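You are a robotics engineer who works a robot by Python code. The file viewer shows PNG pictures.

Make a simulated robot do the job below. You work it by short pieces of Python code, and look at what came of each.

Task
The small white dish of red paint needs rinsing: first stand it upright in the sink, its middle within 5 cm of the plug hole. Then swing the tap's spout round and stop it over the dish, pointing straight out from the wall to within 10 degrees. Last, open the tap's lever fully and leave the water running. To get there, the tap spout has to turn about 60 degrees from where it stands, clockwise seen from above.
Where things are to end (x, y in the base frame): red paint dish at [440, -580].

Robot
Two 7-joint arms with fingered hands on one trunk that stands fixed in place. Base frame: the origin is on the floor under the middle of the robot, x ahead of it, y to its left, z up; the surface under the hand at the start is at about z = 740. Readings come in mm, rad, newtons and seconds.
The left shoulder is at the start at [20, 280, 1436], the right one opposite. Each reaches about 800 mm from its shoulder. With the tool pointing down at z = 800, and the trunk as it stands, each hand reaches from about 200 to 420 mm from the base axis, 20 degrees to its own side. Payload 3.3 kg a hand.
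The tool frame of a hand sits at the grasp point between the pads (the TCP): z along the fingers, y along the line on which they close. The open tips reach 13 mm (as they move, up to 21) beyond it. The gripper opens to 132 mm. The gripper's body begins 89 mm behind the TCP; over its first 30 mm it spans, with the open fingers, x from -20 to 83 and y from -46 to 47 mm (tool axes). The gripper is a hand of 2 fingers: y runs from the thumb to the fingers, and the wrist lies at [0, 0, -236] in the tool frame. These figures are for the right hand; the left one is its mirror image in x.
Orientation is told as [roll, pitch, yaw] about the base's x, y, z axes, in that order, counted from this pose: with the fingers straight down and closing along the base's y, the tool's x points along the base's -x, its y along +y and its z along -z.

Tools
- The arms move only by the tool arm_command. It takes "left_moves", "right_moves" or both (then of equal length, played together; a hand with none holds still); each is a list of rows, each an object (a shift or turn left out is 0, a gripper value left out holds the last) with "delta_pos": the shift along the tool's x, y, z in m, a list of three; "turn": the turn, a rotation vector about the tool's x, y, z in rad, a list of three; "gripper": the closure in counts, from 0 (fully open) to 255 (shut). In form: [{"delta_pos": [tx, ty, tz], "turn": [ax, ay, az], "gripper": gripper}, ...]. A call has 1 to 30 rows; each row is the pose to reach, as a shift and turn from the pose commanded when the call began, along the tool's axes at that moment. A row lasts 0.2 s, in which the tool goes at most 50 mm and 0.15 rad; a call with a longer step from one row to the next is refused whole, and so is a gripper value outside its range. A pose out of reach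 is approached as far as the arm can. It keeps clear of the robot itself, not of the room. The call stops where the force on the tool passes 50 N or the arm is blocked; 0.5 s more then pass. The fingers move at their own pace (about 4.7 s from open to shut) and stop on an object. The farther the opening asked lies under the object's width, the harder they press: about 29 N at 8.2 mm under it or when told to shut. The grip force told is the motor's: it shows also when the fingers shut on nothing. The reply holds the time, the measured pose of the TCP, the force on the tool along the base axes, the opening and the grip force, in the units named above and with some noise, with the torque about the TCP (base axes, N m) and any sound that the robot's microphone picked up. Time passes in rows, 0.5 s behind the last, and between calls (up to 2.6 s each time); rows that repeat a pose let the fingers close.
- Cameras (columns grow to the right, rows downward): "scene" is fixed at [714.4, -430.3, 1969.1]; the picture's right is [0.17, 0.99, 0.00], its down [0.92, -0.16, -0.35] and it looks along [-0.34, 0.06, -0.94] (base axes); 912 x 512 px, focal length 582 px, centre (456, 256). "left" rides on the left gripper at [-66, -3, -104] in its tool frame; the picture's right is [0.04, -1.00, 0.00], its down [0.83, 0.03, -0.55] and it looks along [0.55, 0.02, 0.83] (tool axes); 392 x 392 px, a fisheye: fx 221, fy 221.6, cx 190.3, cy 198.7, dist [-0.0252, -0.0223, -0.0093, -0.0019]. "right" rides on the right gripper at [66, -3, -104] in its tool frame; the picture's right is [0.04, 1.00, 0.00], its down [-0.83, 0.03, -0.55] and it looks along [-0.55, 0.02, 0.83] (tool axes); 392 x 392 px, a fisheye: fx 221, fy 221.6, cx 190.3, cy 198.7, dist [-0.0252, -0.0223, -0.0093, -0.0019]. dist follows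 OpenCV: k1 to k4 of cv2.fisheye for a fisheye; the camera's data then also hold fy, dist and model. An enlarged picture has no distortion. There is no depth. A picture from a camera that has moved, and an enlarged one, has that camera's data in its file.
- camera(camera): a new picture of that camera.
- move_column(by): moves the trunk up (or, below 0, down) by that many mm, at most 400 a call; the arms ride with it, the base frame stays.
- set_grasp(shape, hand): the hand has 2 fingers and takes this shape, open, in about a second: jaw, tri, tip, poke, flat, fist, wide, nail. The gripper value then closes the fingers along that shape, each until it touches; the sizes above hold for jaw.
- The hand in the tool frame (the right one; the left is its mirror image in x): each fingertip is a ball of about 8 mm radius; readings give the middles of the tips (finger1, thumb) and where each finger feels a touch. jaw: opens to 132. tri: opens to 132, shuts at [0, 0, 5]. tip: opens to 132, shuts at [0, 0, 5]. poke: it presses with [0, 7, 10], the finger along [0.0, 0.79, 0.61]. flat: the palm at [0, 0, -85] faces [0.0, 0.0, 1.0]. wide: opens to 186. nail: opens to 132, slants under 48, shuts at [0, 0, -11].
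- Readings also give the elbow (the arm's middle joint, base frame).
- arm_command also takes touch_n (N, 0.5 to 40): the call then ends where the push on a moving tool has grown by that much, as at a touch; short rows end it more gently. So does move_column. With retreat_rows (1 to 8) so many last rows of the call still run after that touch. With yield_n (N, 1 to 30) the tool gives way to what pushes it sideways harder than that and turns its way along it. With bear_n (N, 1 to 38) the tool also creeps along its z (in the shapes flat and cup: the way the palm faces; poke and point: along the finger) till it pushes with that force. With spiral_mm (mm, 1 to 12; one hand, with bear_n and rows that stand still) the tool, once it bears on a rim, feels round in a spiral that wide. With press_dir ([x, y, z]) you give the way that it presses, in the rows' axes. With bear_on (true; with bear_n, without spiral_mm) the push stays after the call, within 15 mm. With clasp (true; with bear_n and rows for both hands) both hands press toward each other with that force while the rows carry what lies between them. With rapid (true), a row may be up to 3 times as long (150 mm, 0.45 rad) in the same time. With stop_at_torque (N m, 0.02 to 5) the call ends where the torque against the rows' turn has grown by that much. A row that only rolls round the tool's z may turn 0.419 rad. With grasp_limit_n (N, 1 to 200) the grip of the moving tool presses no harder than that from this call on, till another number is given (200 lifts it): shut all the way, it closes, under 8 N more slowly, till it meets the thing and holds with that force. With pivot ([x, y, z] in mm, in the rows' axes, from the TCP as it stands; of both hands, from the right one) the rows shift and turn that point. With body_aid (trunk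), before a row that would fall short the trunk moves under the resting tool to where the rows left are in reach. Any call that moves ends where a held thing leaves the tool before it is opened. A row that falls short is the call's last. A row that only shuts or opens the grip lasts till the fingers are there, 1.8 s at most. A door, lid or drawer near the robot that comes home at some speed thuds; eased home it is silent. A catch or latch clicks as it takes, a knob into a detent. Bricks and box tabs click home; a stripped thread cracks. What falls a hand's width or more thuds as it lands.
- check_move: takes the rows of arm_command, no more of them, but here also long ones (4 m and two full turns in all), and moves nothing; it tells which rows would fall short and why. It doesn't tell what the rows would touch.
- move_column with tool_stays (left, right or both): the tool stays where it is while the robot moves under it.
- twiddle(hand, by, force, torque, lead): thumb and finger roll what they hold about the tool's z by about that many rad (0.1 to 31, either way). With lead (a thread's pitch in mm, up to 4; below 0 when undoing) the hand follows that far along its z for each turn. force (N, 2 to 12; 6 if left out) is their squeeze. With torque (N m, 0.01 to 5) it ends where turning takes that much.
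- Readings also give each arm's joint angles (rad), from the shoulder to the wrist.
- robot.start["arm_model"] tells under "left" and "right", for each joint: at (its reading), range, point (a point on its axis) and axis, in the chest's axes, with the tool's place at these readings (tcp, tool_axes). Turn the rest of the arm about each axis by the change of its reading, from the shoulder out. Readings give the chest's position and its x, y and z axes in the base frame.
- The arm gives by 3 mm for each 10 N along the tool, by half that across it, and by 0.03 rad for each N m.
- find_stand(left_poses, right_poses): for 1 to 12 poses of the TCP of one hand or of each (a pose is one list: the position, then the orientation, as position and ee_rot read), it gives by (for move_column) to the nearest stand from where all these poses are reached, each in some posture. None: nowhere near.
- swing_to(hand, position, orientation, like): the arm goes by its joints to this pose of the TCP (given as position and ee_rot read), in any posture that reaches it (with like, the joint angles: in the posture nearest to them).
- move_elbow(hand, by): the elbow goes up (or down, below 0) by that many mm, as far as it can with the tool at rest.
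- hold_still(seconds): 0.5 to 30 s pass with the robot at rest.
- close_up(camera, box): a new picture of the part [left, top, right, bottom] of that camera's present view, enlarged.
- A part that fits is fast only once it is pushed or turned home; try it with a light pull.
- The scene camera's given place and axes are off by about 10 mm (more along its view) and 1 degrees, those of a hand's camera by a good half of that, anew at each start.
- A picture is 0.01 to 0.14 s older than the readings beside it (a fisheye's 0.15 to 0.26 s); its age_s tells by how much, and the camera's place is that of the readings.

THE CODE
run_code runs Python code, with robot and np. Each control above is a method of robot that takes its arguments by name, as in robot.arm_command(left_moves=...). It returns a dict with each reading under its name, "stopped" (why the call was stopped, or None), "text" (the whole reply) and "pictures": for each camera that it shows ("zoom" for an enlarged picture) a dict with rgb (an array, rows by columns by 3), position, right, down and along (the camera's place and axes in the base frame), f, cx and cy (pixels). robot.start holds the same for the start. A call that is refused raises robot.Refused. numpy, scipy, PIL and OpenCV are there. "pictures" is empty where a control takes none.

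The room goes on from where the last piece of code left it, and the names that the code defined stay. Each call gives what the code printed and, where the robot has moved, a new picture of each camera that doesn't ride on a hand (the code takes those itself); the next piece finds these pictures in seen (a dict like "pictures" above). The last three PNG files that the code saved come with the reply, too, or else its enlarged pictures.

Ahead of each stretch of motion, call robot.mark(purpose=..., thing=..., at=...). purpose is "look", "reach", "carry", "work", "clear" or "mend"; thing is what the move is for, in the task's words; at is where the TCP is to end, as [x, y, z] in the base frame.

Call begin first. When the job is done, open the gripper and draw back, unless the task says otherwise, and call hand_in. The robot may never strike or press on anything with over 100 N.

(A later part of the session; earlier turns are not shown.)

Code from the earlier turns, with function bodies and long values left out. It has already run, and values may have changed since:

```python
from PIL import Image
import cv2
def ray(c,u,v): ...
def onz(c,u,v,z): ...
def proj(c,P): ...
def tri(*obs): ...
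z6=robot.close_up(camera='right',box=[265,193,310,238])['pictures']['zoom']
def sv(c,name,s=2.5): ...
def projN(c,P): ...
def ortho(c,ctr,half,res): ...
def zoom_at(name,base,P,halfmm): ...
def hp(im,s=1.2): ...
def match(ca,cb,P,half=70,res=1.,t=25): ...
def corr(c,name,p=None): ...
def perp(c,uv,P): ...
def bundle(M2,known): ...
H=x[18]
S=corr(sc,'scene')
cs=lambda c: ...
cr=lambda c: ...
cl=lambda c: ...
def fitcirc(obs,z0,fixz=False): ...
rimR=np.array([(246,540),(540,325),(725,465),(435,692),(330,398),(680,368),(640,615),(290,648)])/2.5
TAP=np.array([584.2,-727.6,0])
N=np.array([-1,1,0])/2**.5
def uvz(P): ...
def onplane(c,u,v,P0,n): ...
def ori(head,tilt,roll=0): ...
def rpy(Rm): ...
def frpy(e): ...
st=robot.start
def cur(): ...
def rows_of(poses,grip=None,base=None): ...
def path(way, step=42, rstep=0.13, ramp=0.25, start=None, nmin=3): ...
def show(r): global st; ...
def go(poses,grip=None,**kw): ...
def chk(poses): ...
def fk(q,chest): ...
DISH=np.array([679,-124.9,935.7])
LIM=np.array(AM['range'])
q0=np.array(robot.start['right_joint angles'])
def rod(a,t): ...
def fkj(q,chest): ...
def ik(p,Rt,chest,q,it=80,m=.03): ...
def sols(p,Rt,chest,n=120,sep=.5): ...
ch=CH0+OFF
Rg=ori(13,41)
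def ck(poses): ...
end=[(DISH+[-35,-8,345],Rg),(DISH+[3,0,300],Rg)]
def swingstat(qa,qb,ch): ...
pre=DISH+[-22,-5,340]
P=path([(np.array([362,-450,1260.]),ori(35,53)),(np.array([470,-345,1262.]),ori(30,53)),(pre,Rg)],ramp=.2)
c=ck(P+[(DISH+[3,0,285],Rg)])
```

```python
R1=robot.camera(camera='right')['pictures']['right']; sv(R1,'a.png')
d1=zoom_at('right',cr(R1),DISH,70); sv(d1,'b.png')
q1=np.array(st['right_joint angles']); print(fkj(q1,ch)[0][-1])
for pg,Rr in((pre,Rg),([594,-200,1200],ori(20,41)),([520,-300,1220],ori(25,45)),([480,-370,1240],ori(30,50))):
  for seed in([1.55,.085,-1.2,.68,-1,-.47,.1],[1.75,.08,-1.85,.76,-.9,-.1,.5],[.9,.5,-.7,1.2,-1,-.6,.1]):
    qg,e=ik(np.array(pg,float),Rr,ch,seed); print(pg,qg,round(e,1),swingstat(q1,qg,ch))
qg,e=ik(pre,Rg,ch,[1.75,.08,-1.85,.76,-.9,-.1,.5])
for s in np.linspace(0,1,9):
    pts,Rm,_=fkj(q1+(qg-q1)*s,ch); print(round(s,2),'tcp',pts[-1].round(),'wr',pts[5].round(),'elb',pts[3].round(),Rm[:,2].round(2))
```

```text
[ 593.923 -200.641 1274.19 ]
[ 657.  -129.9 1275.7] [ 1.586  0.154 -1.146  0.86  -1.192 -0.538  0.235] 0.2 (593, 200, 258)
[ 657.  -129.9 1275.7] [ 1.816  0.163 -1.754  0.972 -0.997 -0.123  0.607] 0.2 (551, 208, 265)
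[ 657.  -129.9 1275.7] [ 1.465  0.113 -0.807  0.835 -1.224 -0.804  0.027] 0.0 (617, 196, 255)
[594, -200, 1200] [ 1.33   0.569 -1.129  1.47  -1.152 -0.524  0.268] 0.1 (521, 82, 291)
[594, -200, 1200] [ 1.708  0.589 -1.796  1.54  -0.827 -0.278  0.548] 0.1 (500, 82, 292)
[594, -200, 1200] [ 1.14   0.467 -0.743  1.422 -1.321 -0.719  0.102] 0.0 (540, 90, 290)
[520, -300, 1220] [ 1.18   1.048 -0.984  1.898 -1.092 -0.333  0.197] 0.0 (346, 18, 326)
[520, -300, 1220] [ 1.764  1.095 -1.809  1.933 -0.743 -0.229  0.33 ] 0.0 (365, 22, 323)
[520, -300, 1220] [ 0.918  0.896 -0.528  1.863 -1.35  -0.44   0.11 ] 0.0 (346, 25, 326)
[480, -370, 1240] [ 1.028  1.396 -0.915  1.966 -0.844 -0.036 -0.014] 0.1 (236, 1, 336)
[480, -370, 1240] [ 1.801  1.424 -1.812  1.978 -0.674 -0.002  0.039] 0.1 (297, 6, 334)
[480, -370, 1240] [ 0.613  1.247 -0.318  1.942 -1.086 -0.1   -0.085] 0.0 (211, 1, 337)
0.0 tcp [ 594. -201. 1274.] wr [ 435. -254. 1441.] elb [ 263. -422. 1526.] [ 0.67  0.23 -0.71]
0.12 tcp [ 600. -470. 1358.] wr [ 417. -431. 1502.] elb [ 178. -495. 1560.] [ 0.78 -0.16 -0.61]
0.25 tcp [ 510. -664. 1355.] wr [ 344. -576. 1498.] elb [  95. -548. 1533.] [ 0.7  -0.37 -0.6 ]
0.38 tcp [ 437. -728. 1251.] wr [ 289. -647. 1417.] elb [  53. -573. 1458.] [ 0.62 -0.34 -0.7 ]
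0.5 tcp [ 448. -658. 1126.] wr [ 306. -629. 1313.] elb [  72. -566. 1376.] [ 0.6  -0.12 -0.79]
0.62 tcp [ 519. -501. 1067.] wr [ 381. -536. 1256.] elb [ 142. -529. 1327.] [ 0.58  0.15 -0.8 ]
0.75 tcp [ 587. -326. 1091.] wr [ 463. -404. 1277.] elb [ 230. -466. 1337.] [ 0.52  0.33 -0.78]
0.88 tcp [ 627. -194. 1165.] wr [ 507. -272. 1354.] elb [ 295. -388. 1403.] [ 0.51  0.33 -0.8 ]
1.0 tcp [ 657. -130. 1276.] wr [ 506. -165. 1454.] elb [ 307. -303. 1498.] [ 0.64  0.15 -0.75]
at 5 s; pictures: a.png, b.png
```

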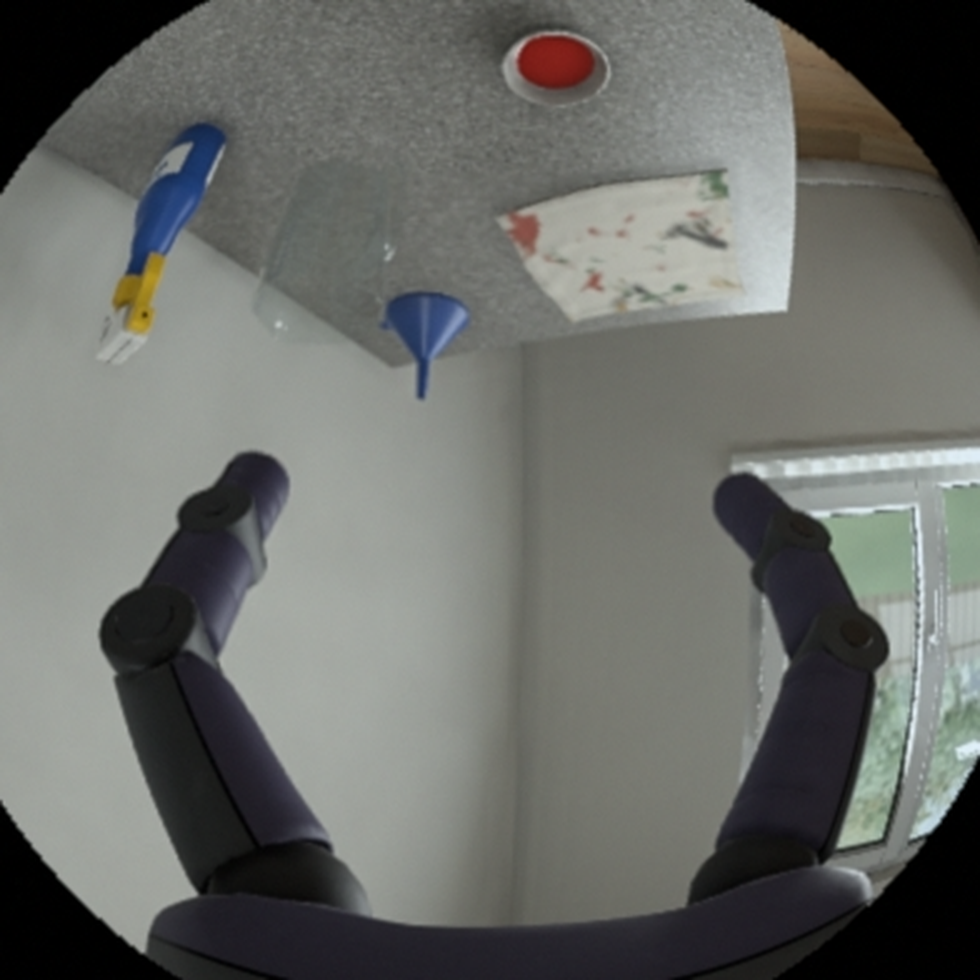

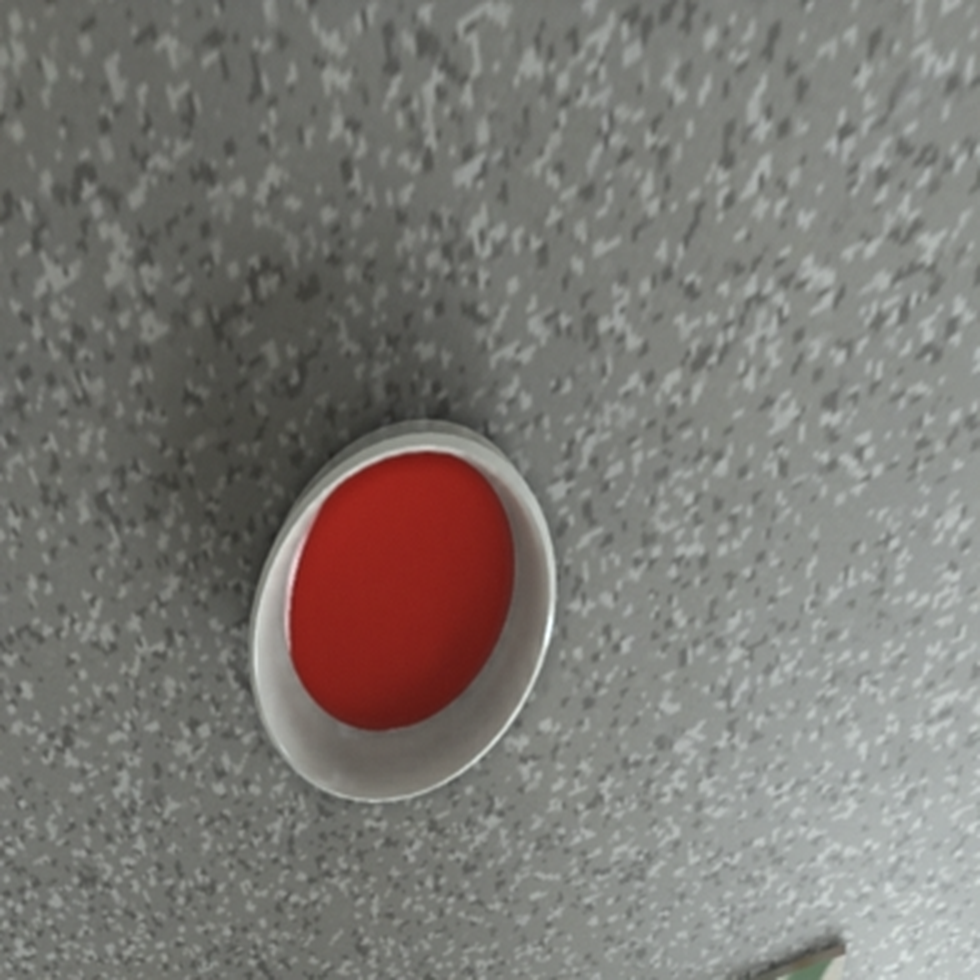

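```python
from scipy.optimize import minimize
qg,e=ik(pre,Rg,ch,[1.6,.15,-1.3,.9,-1.1,-.4,.3]); print(qg)
def plen(qa,qb):
    F=[fkj(qa+(qb-qa)*s,ch) for s in np.linspace(0,1,7)]
    tc=np.array([f[0][-1] for f in F]); L_=np.linalg.norm(np.diff(tc,axis=0),axis=1).sum()
    A_=sum(np.arccos(np.clip((np.trace(F[i][1].T@F[i+1][1])-1)/2,-1,1)) for i in range(6))
    return L_+150*A_+20*np.linalg.norm(qb-qa)+5*max(0,min(tc[0,2],tc[-1,2])-tc[:,2].min()-25)
for j2 in(1.57,1.3,1.1):
    b=[(l+.15,h-.15) for l,h in LIM]; b[1]=(j2,j2+1e-3)
    s=minimize(lambda q:plen(q1,q)+plen(q,qg),[.3,j2,0,2.1,-1,-.1,0],bounds=b,method='SLSQP'); qm=s.x
    pts,Rm,_=fkj(qm,ch); print(j2,qm,round(s.fun),pts[-1].round(),pts[3].round(),np.degrees(rpy(Rm)).round(),swingstat(q1,qm,ch),swingstat(qm,qg,ch))
    if j2==1.3: QM=qm
for s in np.linspace(0,1,6):
    pts,Rm,_=fkj(q1+(QM-q1)*s,ch); print(round(s,2),'tcp',pts[-1].round(),'wr',pts[5].round(),'elb',pts[3].round(),Rm[:,2].round(2))
for s in np.linspace(0,1,6):
    pts,Rm,_=fkj(QM+(qg-QM)*s,ch); print(round(s,2),'tcp',pts[-1].round(),'wr',pts[5].round(),'elb',pts[3].round(),Rm[:,2].round(2))
```

```text
[ 1.643  0.163 -1.301  0.88  -1.159 -0.423  0.325]
1.57 [ 0.421  1.57   0.094  2.363 -0.98   0.006  0.488] 1182 [ 416. -330. 1362.] [  48. -574. 1446.] [  6. -58.  21.] (122, 0, 400) (77, 26, 358)
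1.3 [ 0.426  1.301 -0.136  2.363 -1.114 -0.144  0.398] 1262 [ 401. -295. 1245.] [  83. -563. 1370.] [ 14. -48.  18.] (208, 1, 379) (49, 26, 397)
1.1 [ 0.137  1.101  0.261  2.363 -1.281 -0.179  0.269] 1299 [ 399. -312. 1233.] [  68. -546. 1312.] [ 14. -50.  16.] (191, 2, 377) (77, 26, 406)
0.0 tcp [ 594. -201. 1274.] wr [ 435. -254. 1441.] elb [ 263. -422. 1526.] [ 0.67  0.23 -0.71]
0.2 tcp [ 569. -356. 1321.] wr [ 397. -360. 1483.] elb [ 192. -484. 1561.] [ 0.73  0.01 -0.69]
0.4 tcp [ 509. -454. 1325.] wr [ 339. -437. 1489.] elb [ 118. -533. 1551.] [ 0.72 -0.08 -0.69]
0.6 tcp [ 453. -472. 1292.] wr [ 289. -470. 1462.] elb [  65. -564. 1502.] [ 0.69 -0.01 -0.72]
0.8 tcp [ 422. -410. 1254.] wr [ 263. -455. 1423.] elb [  51. -574. 1433.] [ 0.67  0.19 -0.72]
1.0 tcp [ 401. -295. 1245.] wr [ 257. -401. 1399.] elb [  83. -563. 1370.] [ 0.61  0.45 -0.65]
0.0 tcp [ 401. -295. 1245.] wr [ 257. -401. 1399.] elb [  83. -563. 1370.] [ 0.61  0.45 -0.65]
0.2 tcp [ 473. -278. 1238.] wr [ 325. -395. 1380.] elb [ 136. -534. 1333.] [ 0.63  0.5  -0.6 ]
0.4 tcp [ 533. -233. 1225.] wr [ 392. -356. 1370.] elb [ 200. -491. 1325.] [ 0.59  0.52 -0.61]
0.6 tcp [ 579. -177. 1219.] wr [ 449. -294. 1378.] elb [ 259. -435. 1349.] [ 0.55  0.49 -0.67]
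0.8 tcp [ 618. -137. 1229.] wr [ 487. -225. 1406.] elb [ 300. -371. 1398.] [ 0.55  0.37 -0.75]
1.0 tcp [ 657. -130. 1276.] wr [ 506. -165. 1454.] elb [ 314. -303. 1461.] [ 0.64  0.15 -0.75]
at 5 s; pictures: none, as the robot has not moved
```

```python
QM=np.array([.40,1.52,.08,2.36,-1.0,0,.46]); pts,Rm,_=fkj(QM,ch); print(pts[-1],swingstat(q1,QM,ch),swingstat(QM,qg,ch))
robot.mark(purpose='mend',thing='red paint dish',at=pts[-1].round().tolist())
show(robot.swing_to(hand='right',position=pts[-1].tolist(),orientation=rpy(Rm).tolist(),like=QM.tolist()))
qn=np.array(st['right_joint angles']); ss=swingstat(qn,qg,ch); print(ss)
if ss[0]<190 and ss[1]<48:
    robot.mark(purpose='reach',thing='red paint dish',at=[681,-124,932])
    show(robot.swing_to(hand='right',position=pre.tolist(),orientation=rpy(Rg).tolist(),like=qg.tolist()))
    R2=robot.camera(camera='right')['pictures']['right']; sv(R2,'a.png')
    d2=zoom_at('right',cr(R2),DISH,55); sv(d2,'b.png')
```

```text
[ 414.208 -324.065 1342.092] (133, 0, 396) (69, 30, 363)
clock: 7.9
right_position: [414.6, -324.3, 1341.1]
right_ee_rot: [0.141, -0.98, 0.364]
right_contact_force: [0.5, -1.3, 0.3]
right_moment: [0.06, -0.03, 0.01]
right_width: 102.7
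right_finger_force: 0.0
right_shape: jaw
right_fingertips: [[-0.5, 61.0, 4.7], [0.0, -61.5, 5.8]]
right_joint angles: [0.401, 1.513, 0.072, 2.363, -1.0, -0.012, 0.449]
right_elbow: [51.3, -569.8, 1436.8]
trunk travel left (down, up): [-717.0, 44.0]
chest position: [3.4, -3.4, 1435.8]
(67, 30, 364)
clock: 11.3
right_position: [657.1, -129.6, 1276.1]
right_ee_rot: [0.001, -0.718, 0.226]
right_contact_force: [0.3, 0.8, -0.4]
right_moment: [-0.01, 0.02, 0.03]
right_width: 102.7
right_finger_force: 0.1
right_shape: jaw
right_fingertips: [[-0.5, 61.0, 4.7], [0.0, -61.5, 5.8]]
right_joint angles: [1.621, 0.176, -1.255, 0.909, -1.173, -0.469, 0.314]
right_elbow: [314.2, -306.0, 1458.7]
trunk travel left (down, up): [-717.0, 44.0]
chest position: [5.8, -1.9, 1434.7]
at 11 s; pictures: scene, a.png, b.png
```

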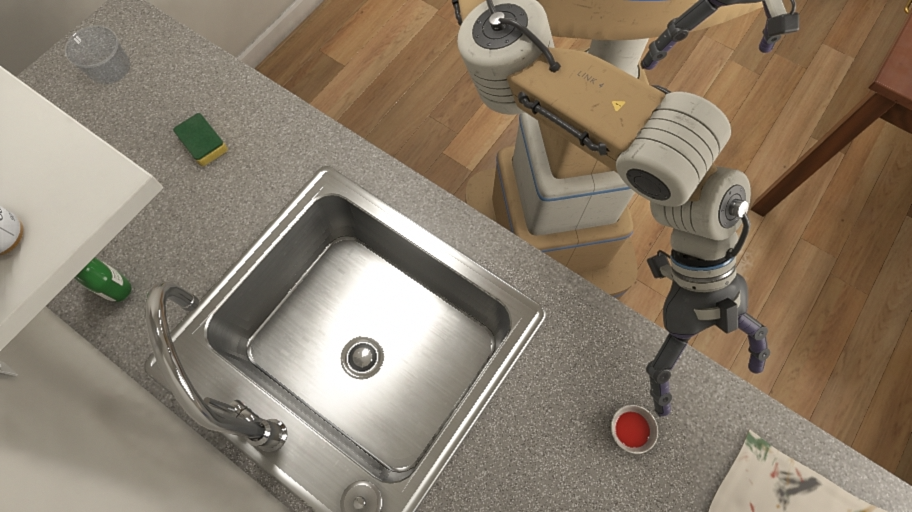

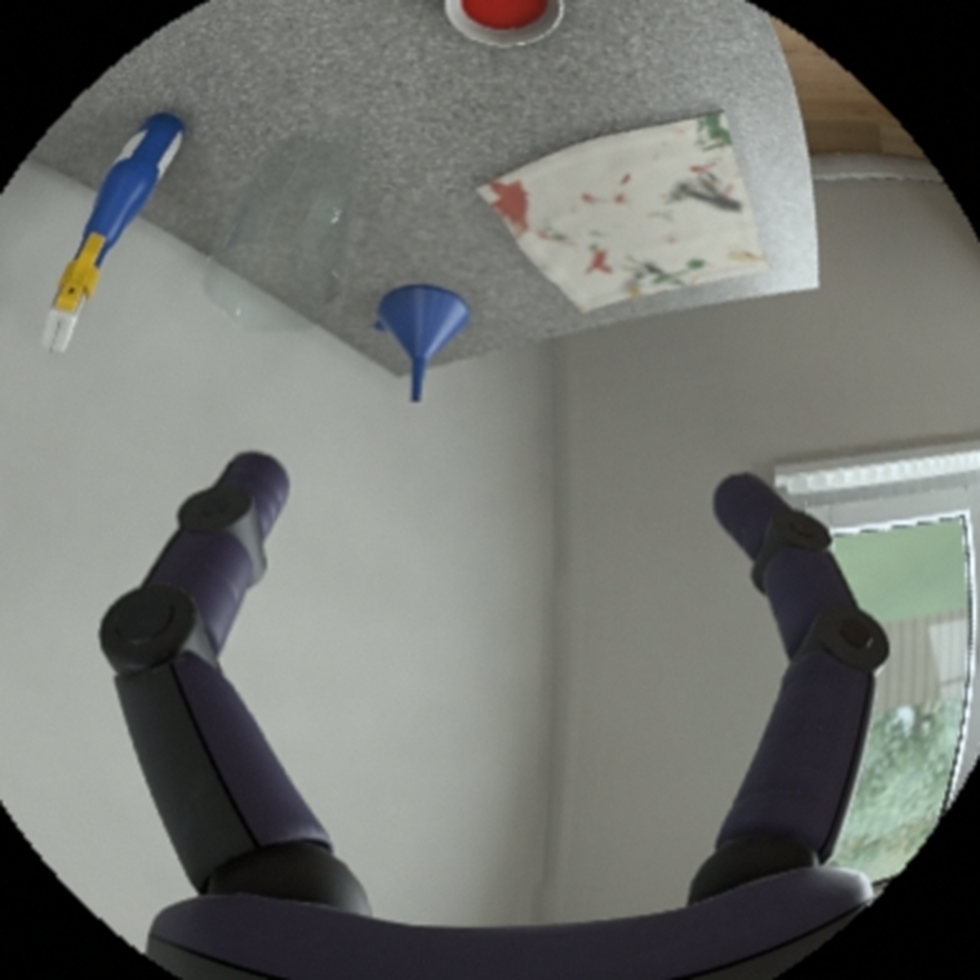

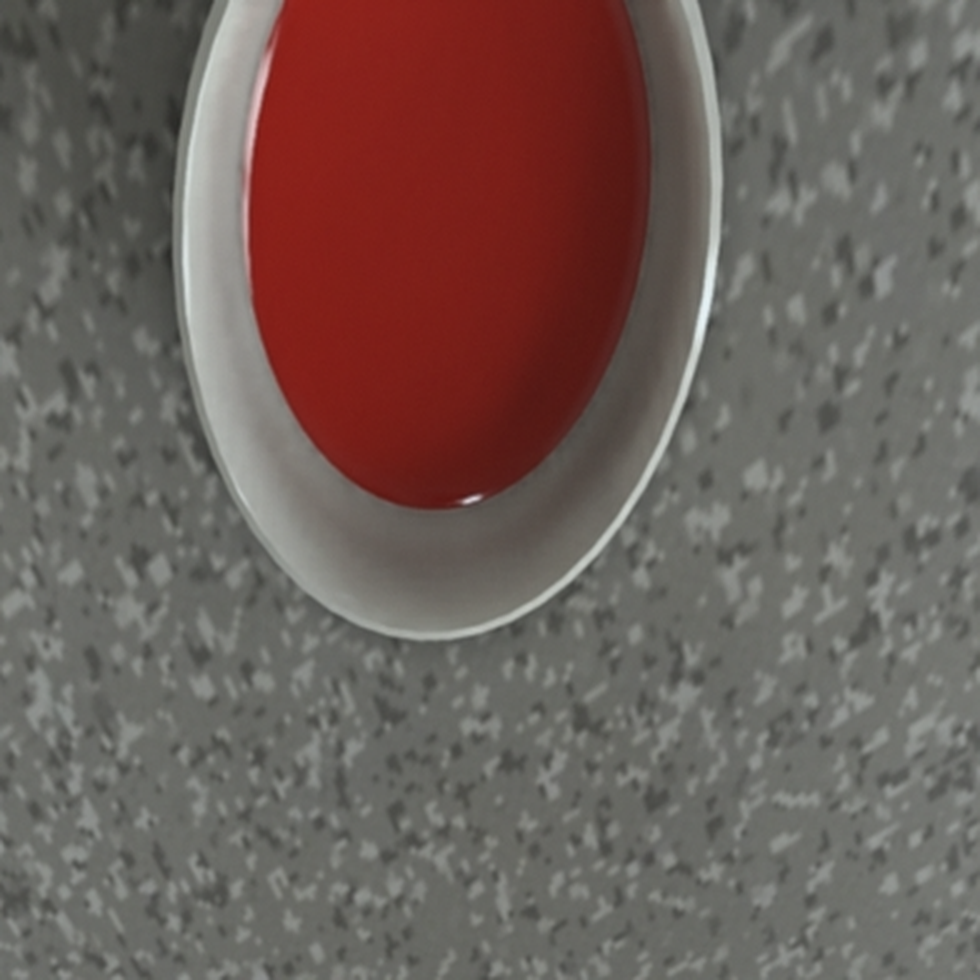

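```python
show(robot.move_column(by=-290))
R3=robot.camera(camera='right')['pictures']['right']
def circ(c,r,n=72): a=np.linspace(0,2*np.pi,n); return np.array(c)+r*np.stack([np.cos(a),np.sin(a),0*a],1)
def draw(c,pts,name,s=2.5):
    im=cv2.resize(c['rgb'],None,fx=s,fy=s,interpolation=cv2.INTER_CUBIC).copy()
    for uv in projN(c,np.array(pts,float)): cv2.circle(im,(int(uv[0]*s),int(uv[1]*s)),2,(0,255,0),-1)
    Image.fromarray(im).save(name)
def tips():
    p,Rm=cur(); return [p+Rm@np.array(t) for t in st['right_fingertips']]
draw(cr(R3),list(circ(DISH,39,24))+tips(),'a.png')
d3=zoom_at('right',cr(R3),DISH,45); draw(cr(d3),circ(DISH,39,24),'b.png')
```

```text
clock: 15.4
right_position: [656.5, -128.8, 986.0]
right_ee_rot: [0.002, -0.716, 0.226]
right_contact_force: [0.8, 0.4, 0.3]
right_moment: [0.02, 0.03, 0.01]
right_width: 102.7
right_finger_force: 0.2
right_shape: jaw
right_fingertips: [[-0.5, 61.0, 4.7], [0.0, -61.5, 5.8]]
right_joint angles: [1.588, 0.18, -1.07, 0.946, -1.243, -0.614, 0.257]
right_elbow: [318.7, -309.0, 1154.5]
trunk travel left (down, up): [-427.0, 334.0]
chest position: [11.7, -0.8, 1146.1]
at 15 s; pictures: scene, a.png, b.png
```

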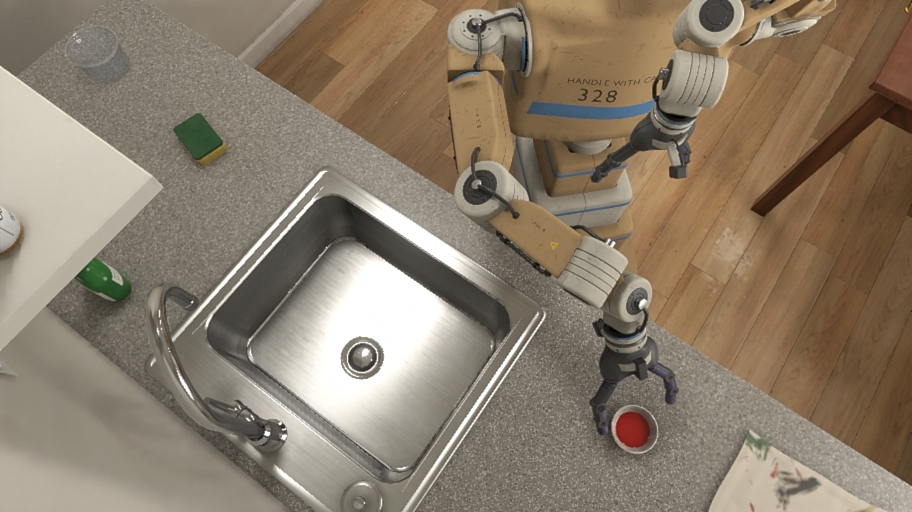

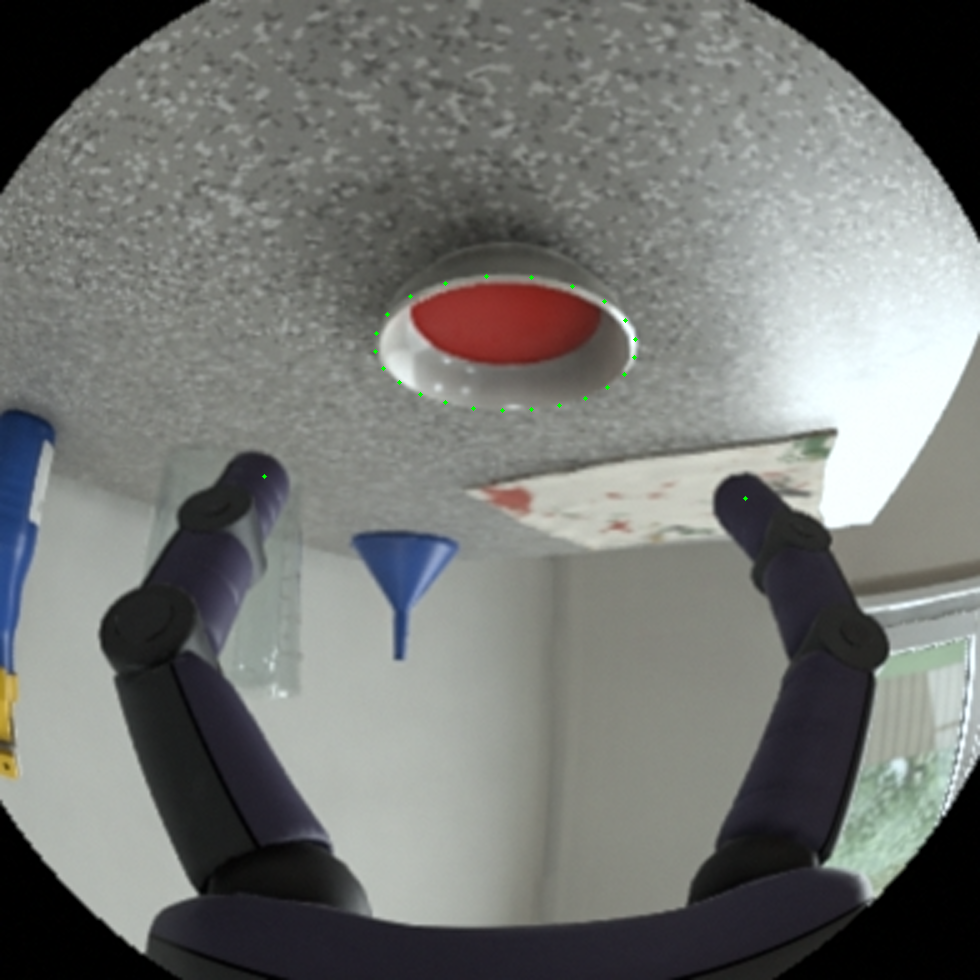

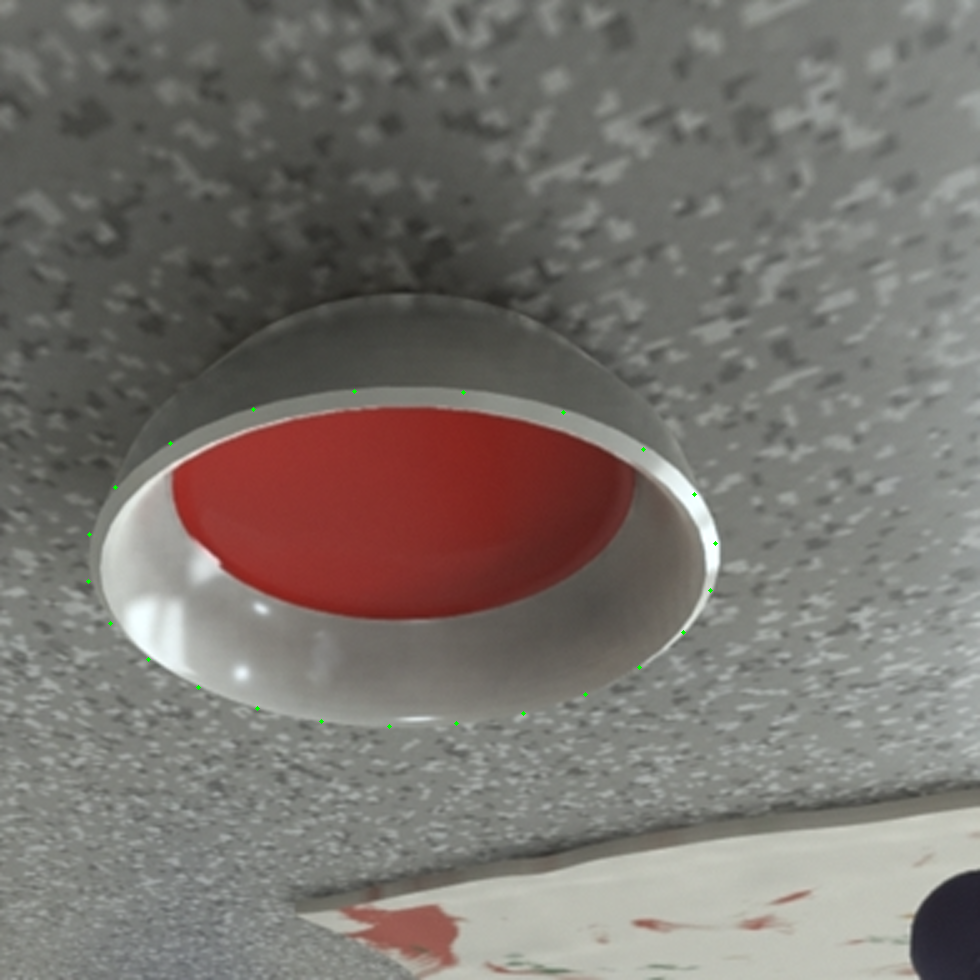

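```python
r3=np.array([(89,565),(721,552),(410,386),(410,724),(170,440),(645,444),(200,688),(640,668)])/2.5
r1=np.array([(251,650),(557,590),(375,802),(420,432),(300,500),(520,490),(490,745),(285,755)])/2.5
r2=np.array([(173,230),(722,170),(432,642),(250,525),(640,505)])/2.5
xx,e=fitcirc([(cr(d3),r3),(cr(d1),r1),(cr(d2),r2),(cr(z6),rimR)],935); print(xx,e)
print('base',np.linalg.norm(onz(cr(d3),410/2.5,292/2.5,H)[:2]-xx[:2]))
ball=np.array([xx[0],xx[1],xx[2]-7.5]); PG=ball-Rg@np.array([-.2,-.3,5.2]); print(PG)
P=path([(PG+[-3,-1,22],Rg),(PG,Rg)],step=18,ramp=.3); c=ck(P); print(c)
if c.startswith('every') and np.linalg.norm(xx[:3]-DISH)<3:
    go(P)
    R4=robot.camera(camera='right')['pictures']['right']; draw(cr(R4),list(circ(xx[:3],xx[3],24))+tips(),'a.png')
    zz=robot.close_up(camera='scene',box=[570,380,690,470])['pictures']['zoom']; draw(cs(zz),list(circ(xx[:3],xx[3],24))+tips(),'b.png',1.5)
    print(np.mean(tips(),0)-ball)
```

```text
[ 678.338 -124.97   935.979   38.835] 1.8969509682944192
base 25.18951563955601
[ 674.799 -125.479  932.272]
every row is in reach
clock: 16.9
right_position: [675.2, -125.7, 931.0]
right_ee_rot: [0.002, -0.715, 0.226]
right_contact_force: [0.0, -0.3, 0.4]
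right_moment: [0.02, -0.03, -0.02]
right_width: 102.7
right_finger_force: 0.1
right_shape: jaw
right_fingertips: [[-0.5, 61.0, 4.7], [0.0, -61.5, 5.8]]
right_joint angles: [1.504, 0.148, -1.14, 0.834, -1.042, -0.579, 0.115]
right_elbow: [320.5, -298.1, 1124.7]
right joints allow a turn about the tool's z of: [4.887, -4.014]
trunk travel left (down, up): [-427.0, 334.0]
chest position: [11.9, -0.8, 1146.0]
[ 0.455 -0.15  -1.28 ]
at 17 s; pictures: scene, a.png, b.png
```

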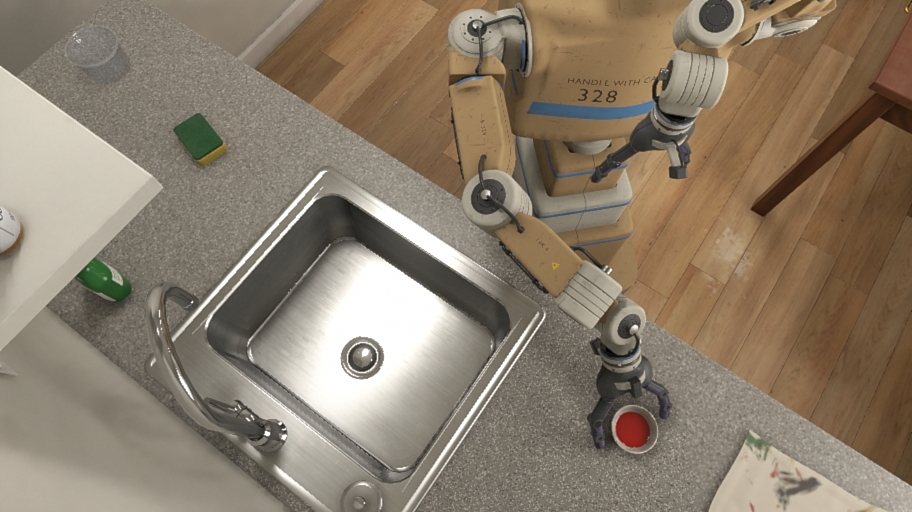

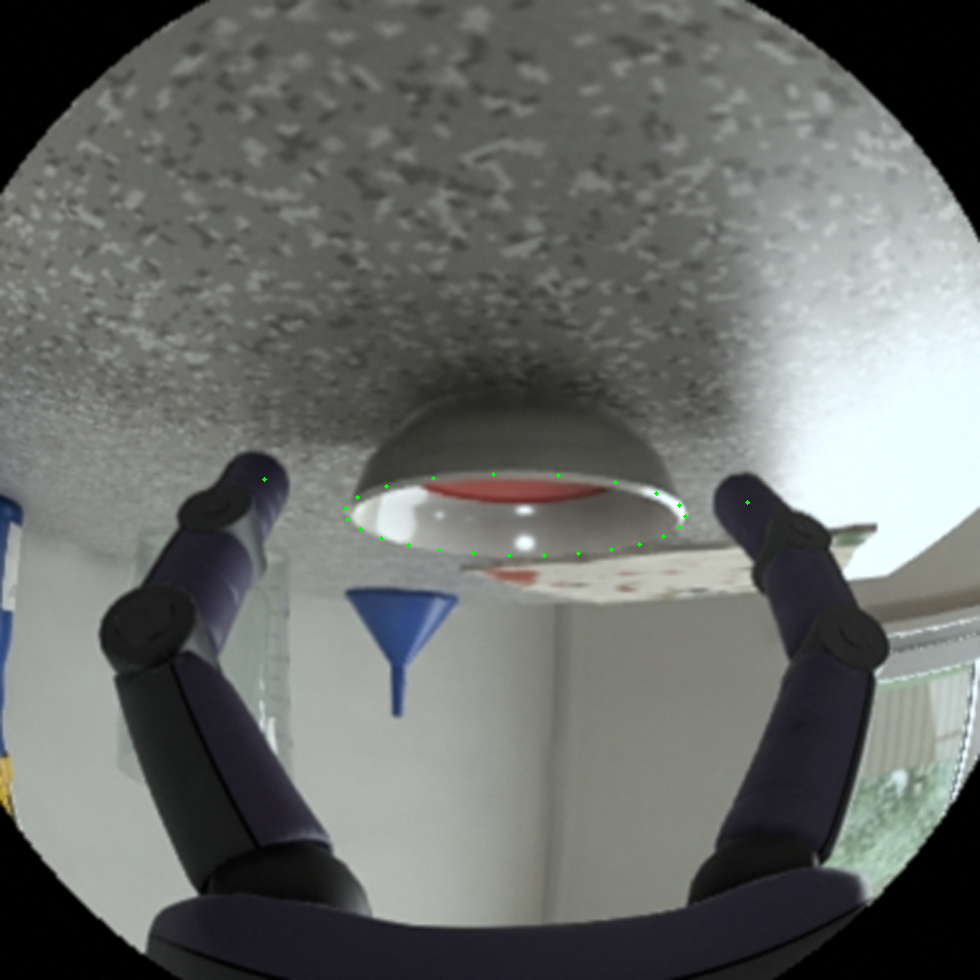

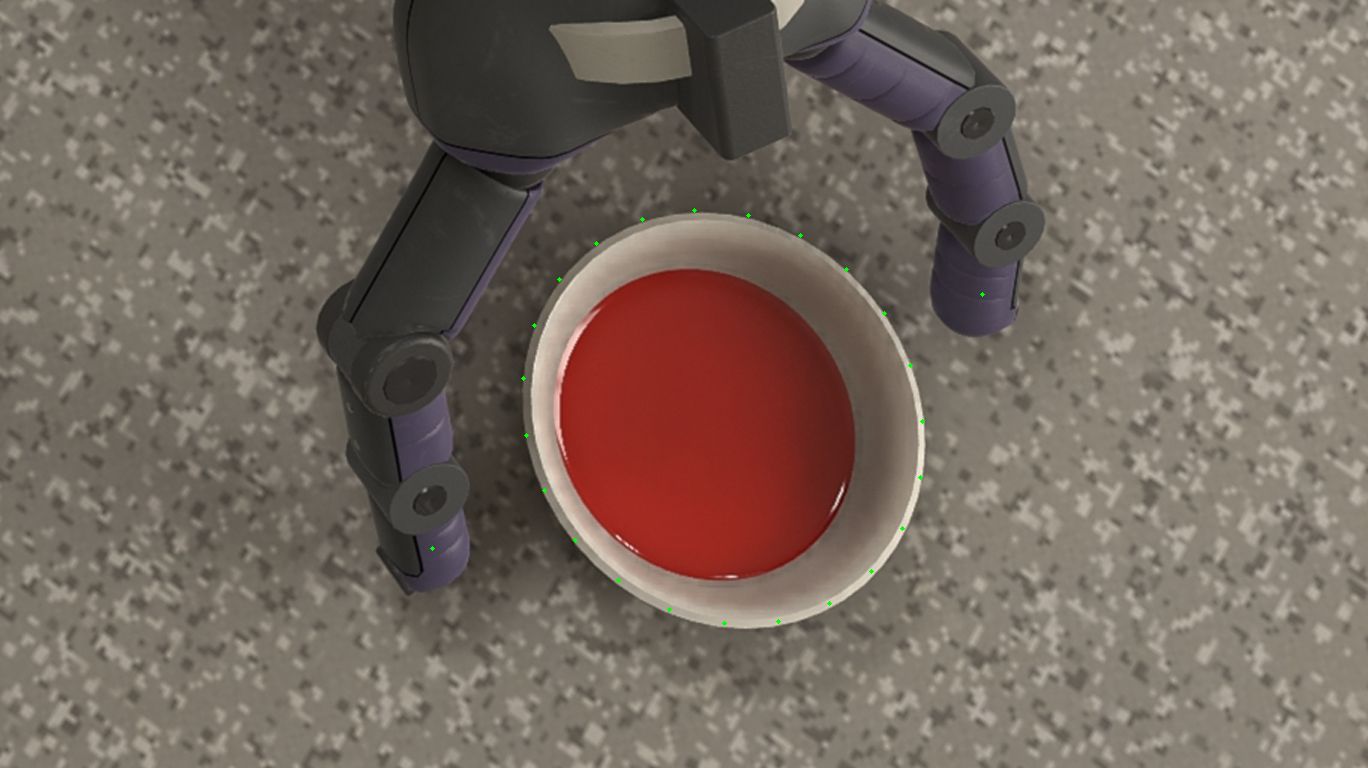

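```python
show(robot.arm_command(right_moves=[{'gripper':255}],grasp_limit_n=10))
def look_dish(ctr=None):
    p,Rm=cur(); c=p+Rm@REL if ctr is None else ctr
    Rr=robot.camera(camera='right')['pictures']['right']; draw(cr(Rr),list(circ(c,39,24))+tips(),'a.png')
    zz=zoom_at('scene',S,c,70); draw(cs(zz),list(circ(c,39,24))+tips(),'b.png',1.2); return Rr,zz
p,Rm=cur(); REL=Rm.T@(xx[:3]-p); PGRASP=p.copy(); print(REL)
look_dish();
```

```text
clock: 19.3
right_position: [675.2, -125.9, 930.7]
right_ee_rot: [0.002, -0.715, 0.224]
right_contact_force: [-0.5, 0.2, 0.9]
right_mean force: [-0.05, 0.05, -0.05]
right_moment: [0.04, 0.01, 0.0]
right_width: 66.3
right_finger_force: 10.2
right_shape: jaw
right_fingertips: [[-0.2, 37.4, 4.8], [-0.9, -44.9, 4.9]]
right_touch: [[-2.1, 34.2, 4.2], [-1.9, -39.9, -2.9]]
right_joint angles: [1.503, 0.148, -1.14, 0.836, -1.042, -0.579, 0.115]
right_elbow: [320.5, -298.1, 1124.7]
right joints allow a turn about the tool's z of: [4.887, -4.014]
trunk travel left (down, up): [-427.0, 334.0]
chest position: [12.0, -0.8, 1146.0]
[-5.927  0.213 -1.845]
at 19 s; pictures: scene, a.png, b.png
```

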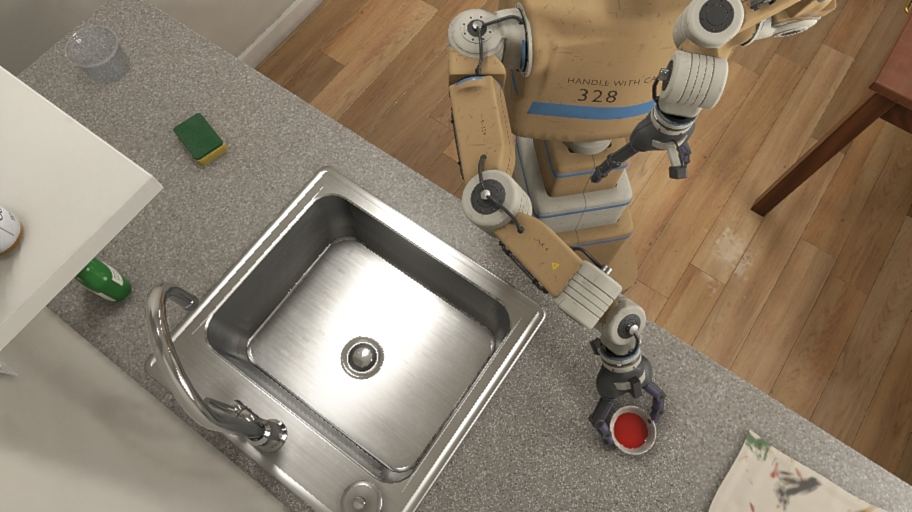

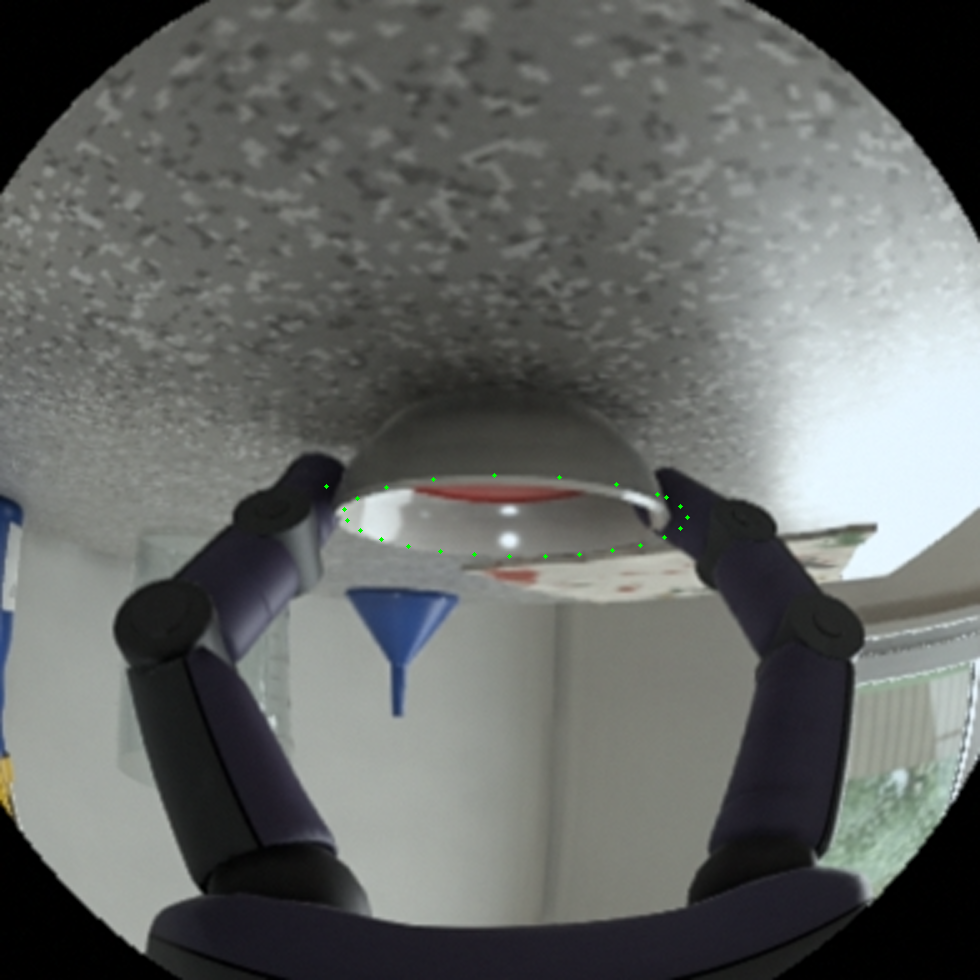

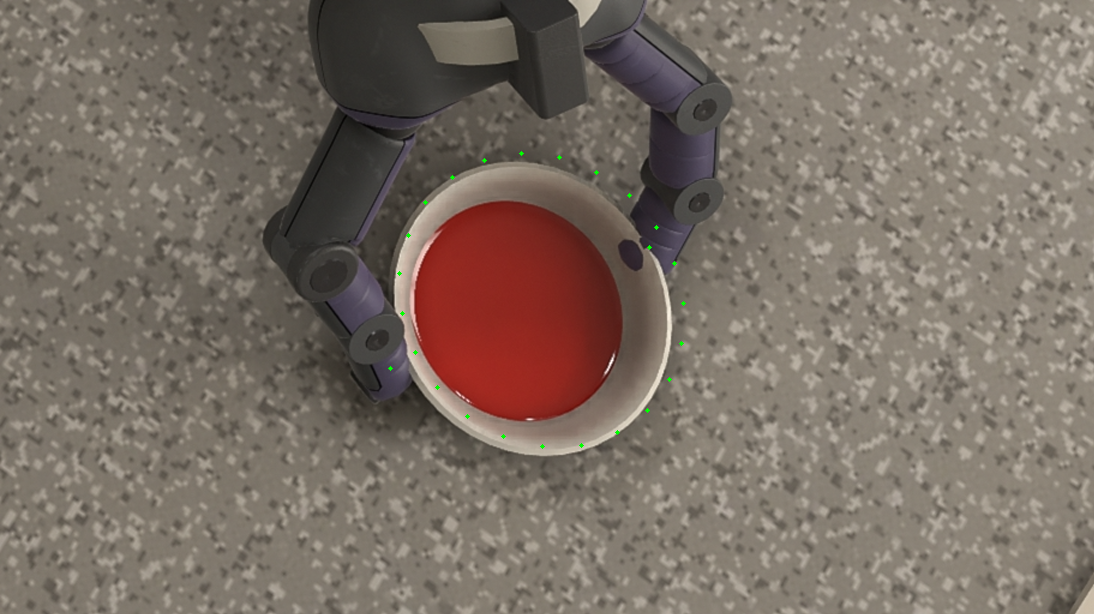

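```python
REL=REL+np.array([0,-3,0])
robot.mark(purpose='carry',thing='red paint dish',at=[438,-581,763])
p,Rm=cur()
P=path([(p+[0,0,25],Rg),(p+[-12,-14,48],Rg)],step=13,ramp=.3); c=ck(P); print(c,len(P))
if c.startswith('every'):
    go(P,grasp_limit_n=6); look_dish();
```

```text
every row is in reach 6
clock: 20.8
right_position: [662.3, -140.4, 981.2]
right_ee_rot: [0.002, -0.716, 0.225]
right_contact_force: [0.9, -0.2, -0.9]
right_moment: [0.02, 0.03, 0.02]
right_width: 66.7
right_finger_force: 6.1
right_shape: jaw
right_fingertips: [[-0.9, 38.1, 5.1], [0.1, -44.8, 3.8]]
right_touch: [[-1.7, 33.6, 4.3], [-2.5, -39.8, -3.5]]
right_joint angles: [1.576, 0.201, -1.068, 0.932, -1.213, -0.602, 0.211]
right_elbow: [318.0, -314.9, 1148.9]
right joints allow a turn about the tool's z of: [5.236, -4.189]
trunk travel left (down, up): [-427.0, 334.0]
chest position: [11.9, -0.9, 1146.0]
at 21 s; pictures: scene, a.png, b.png
```

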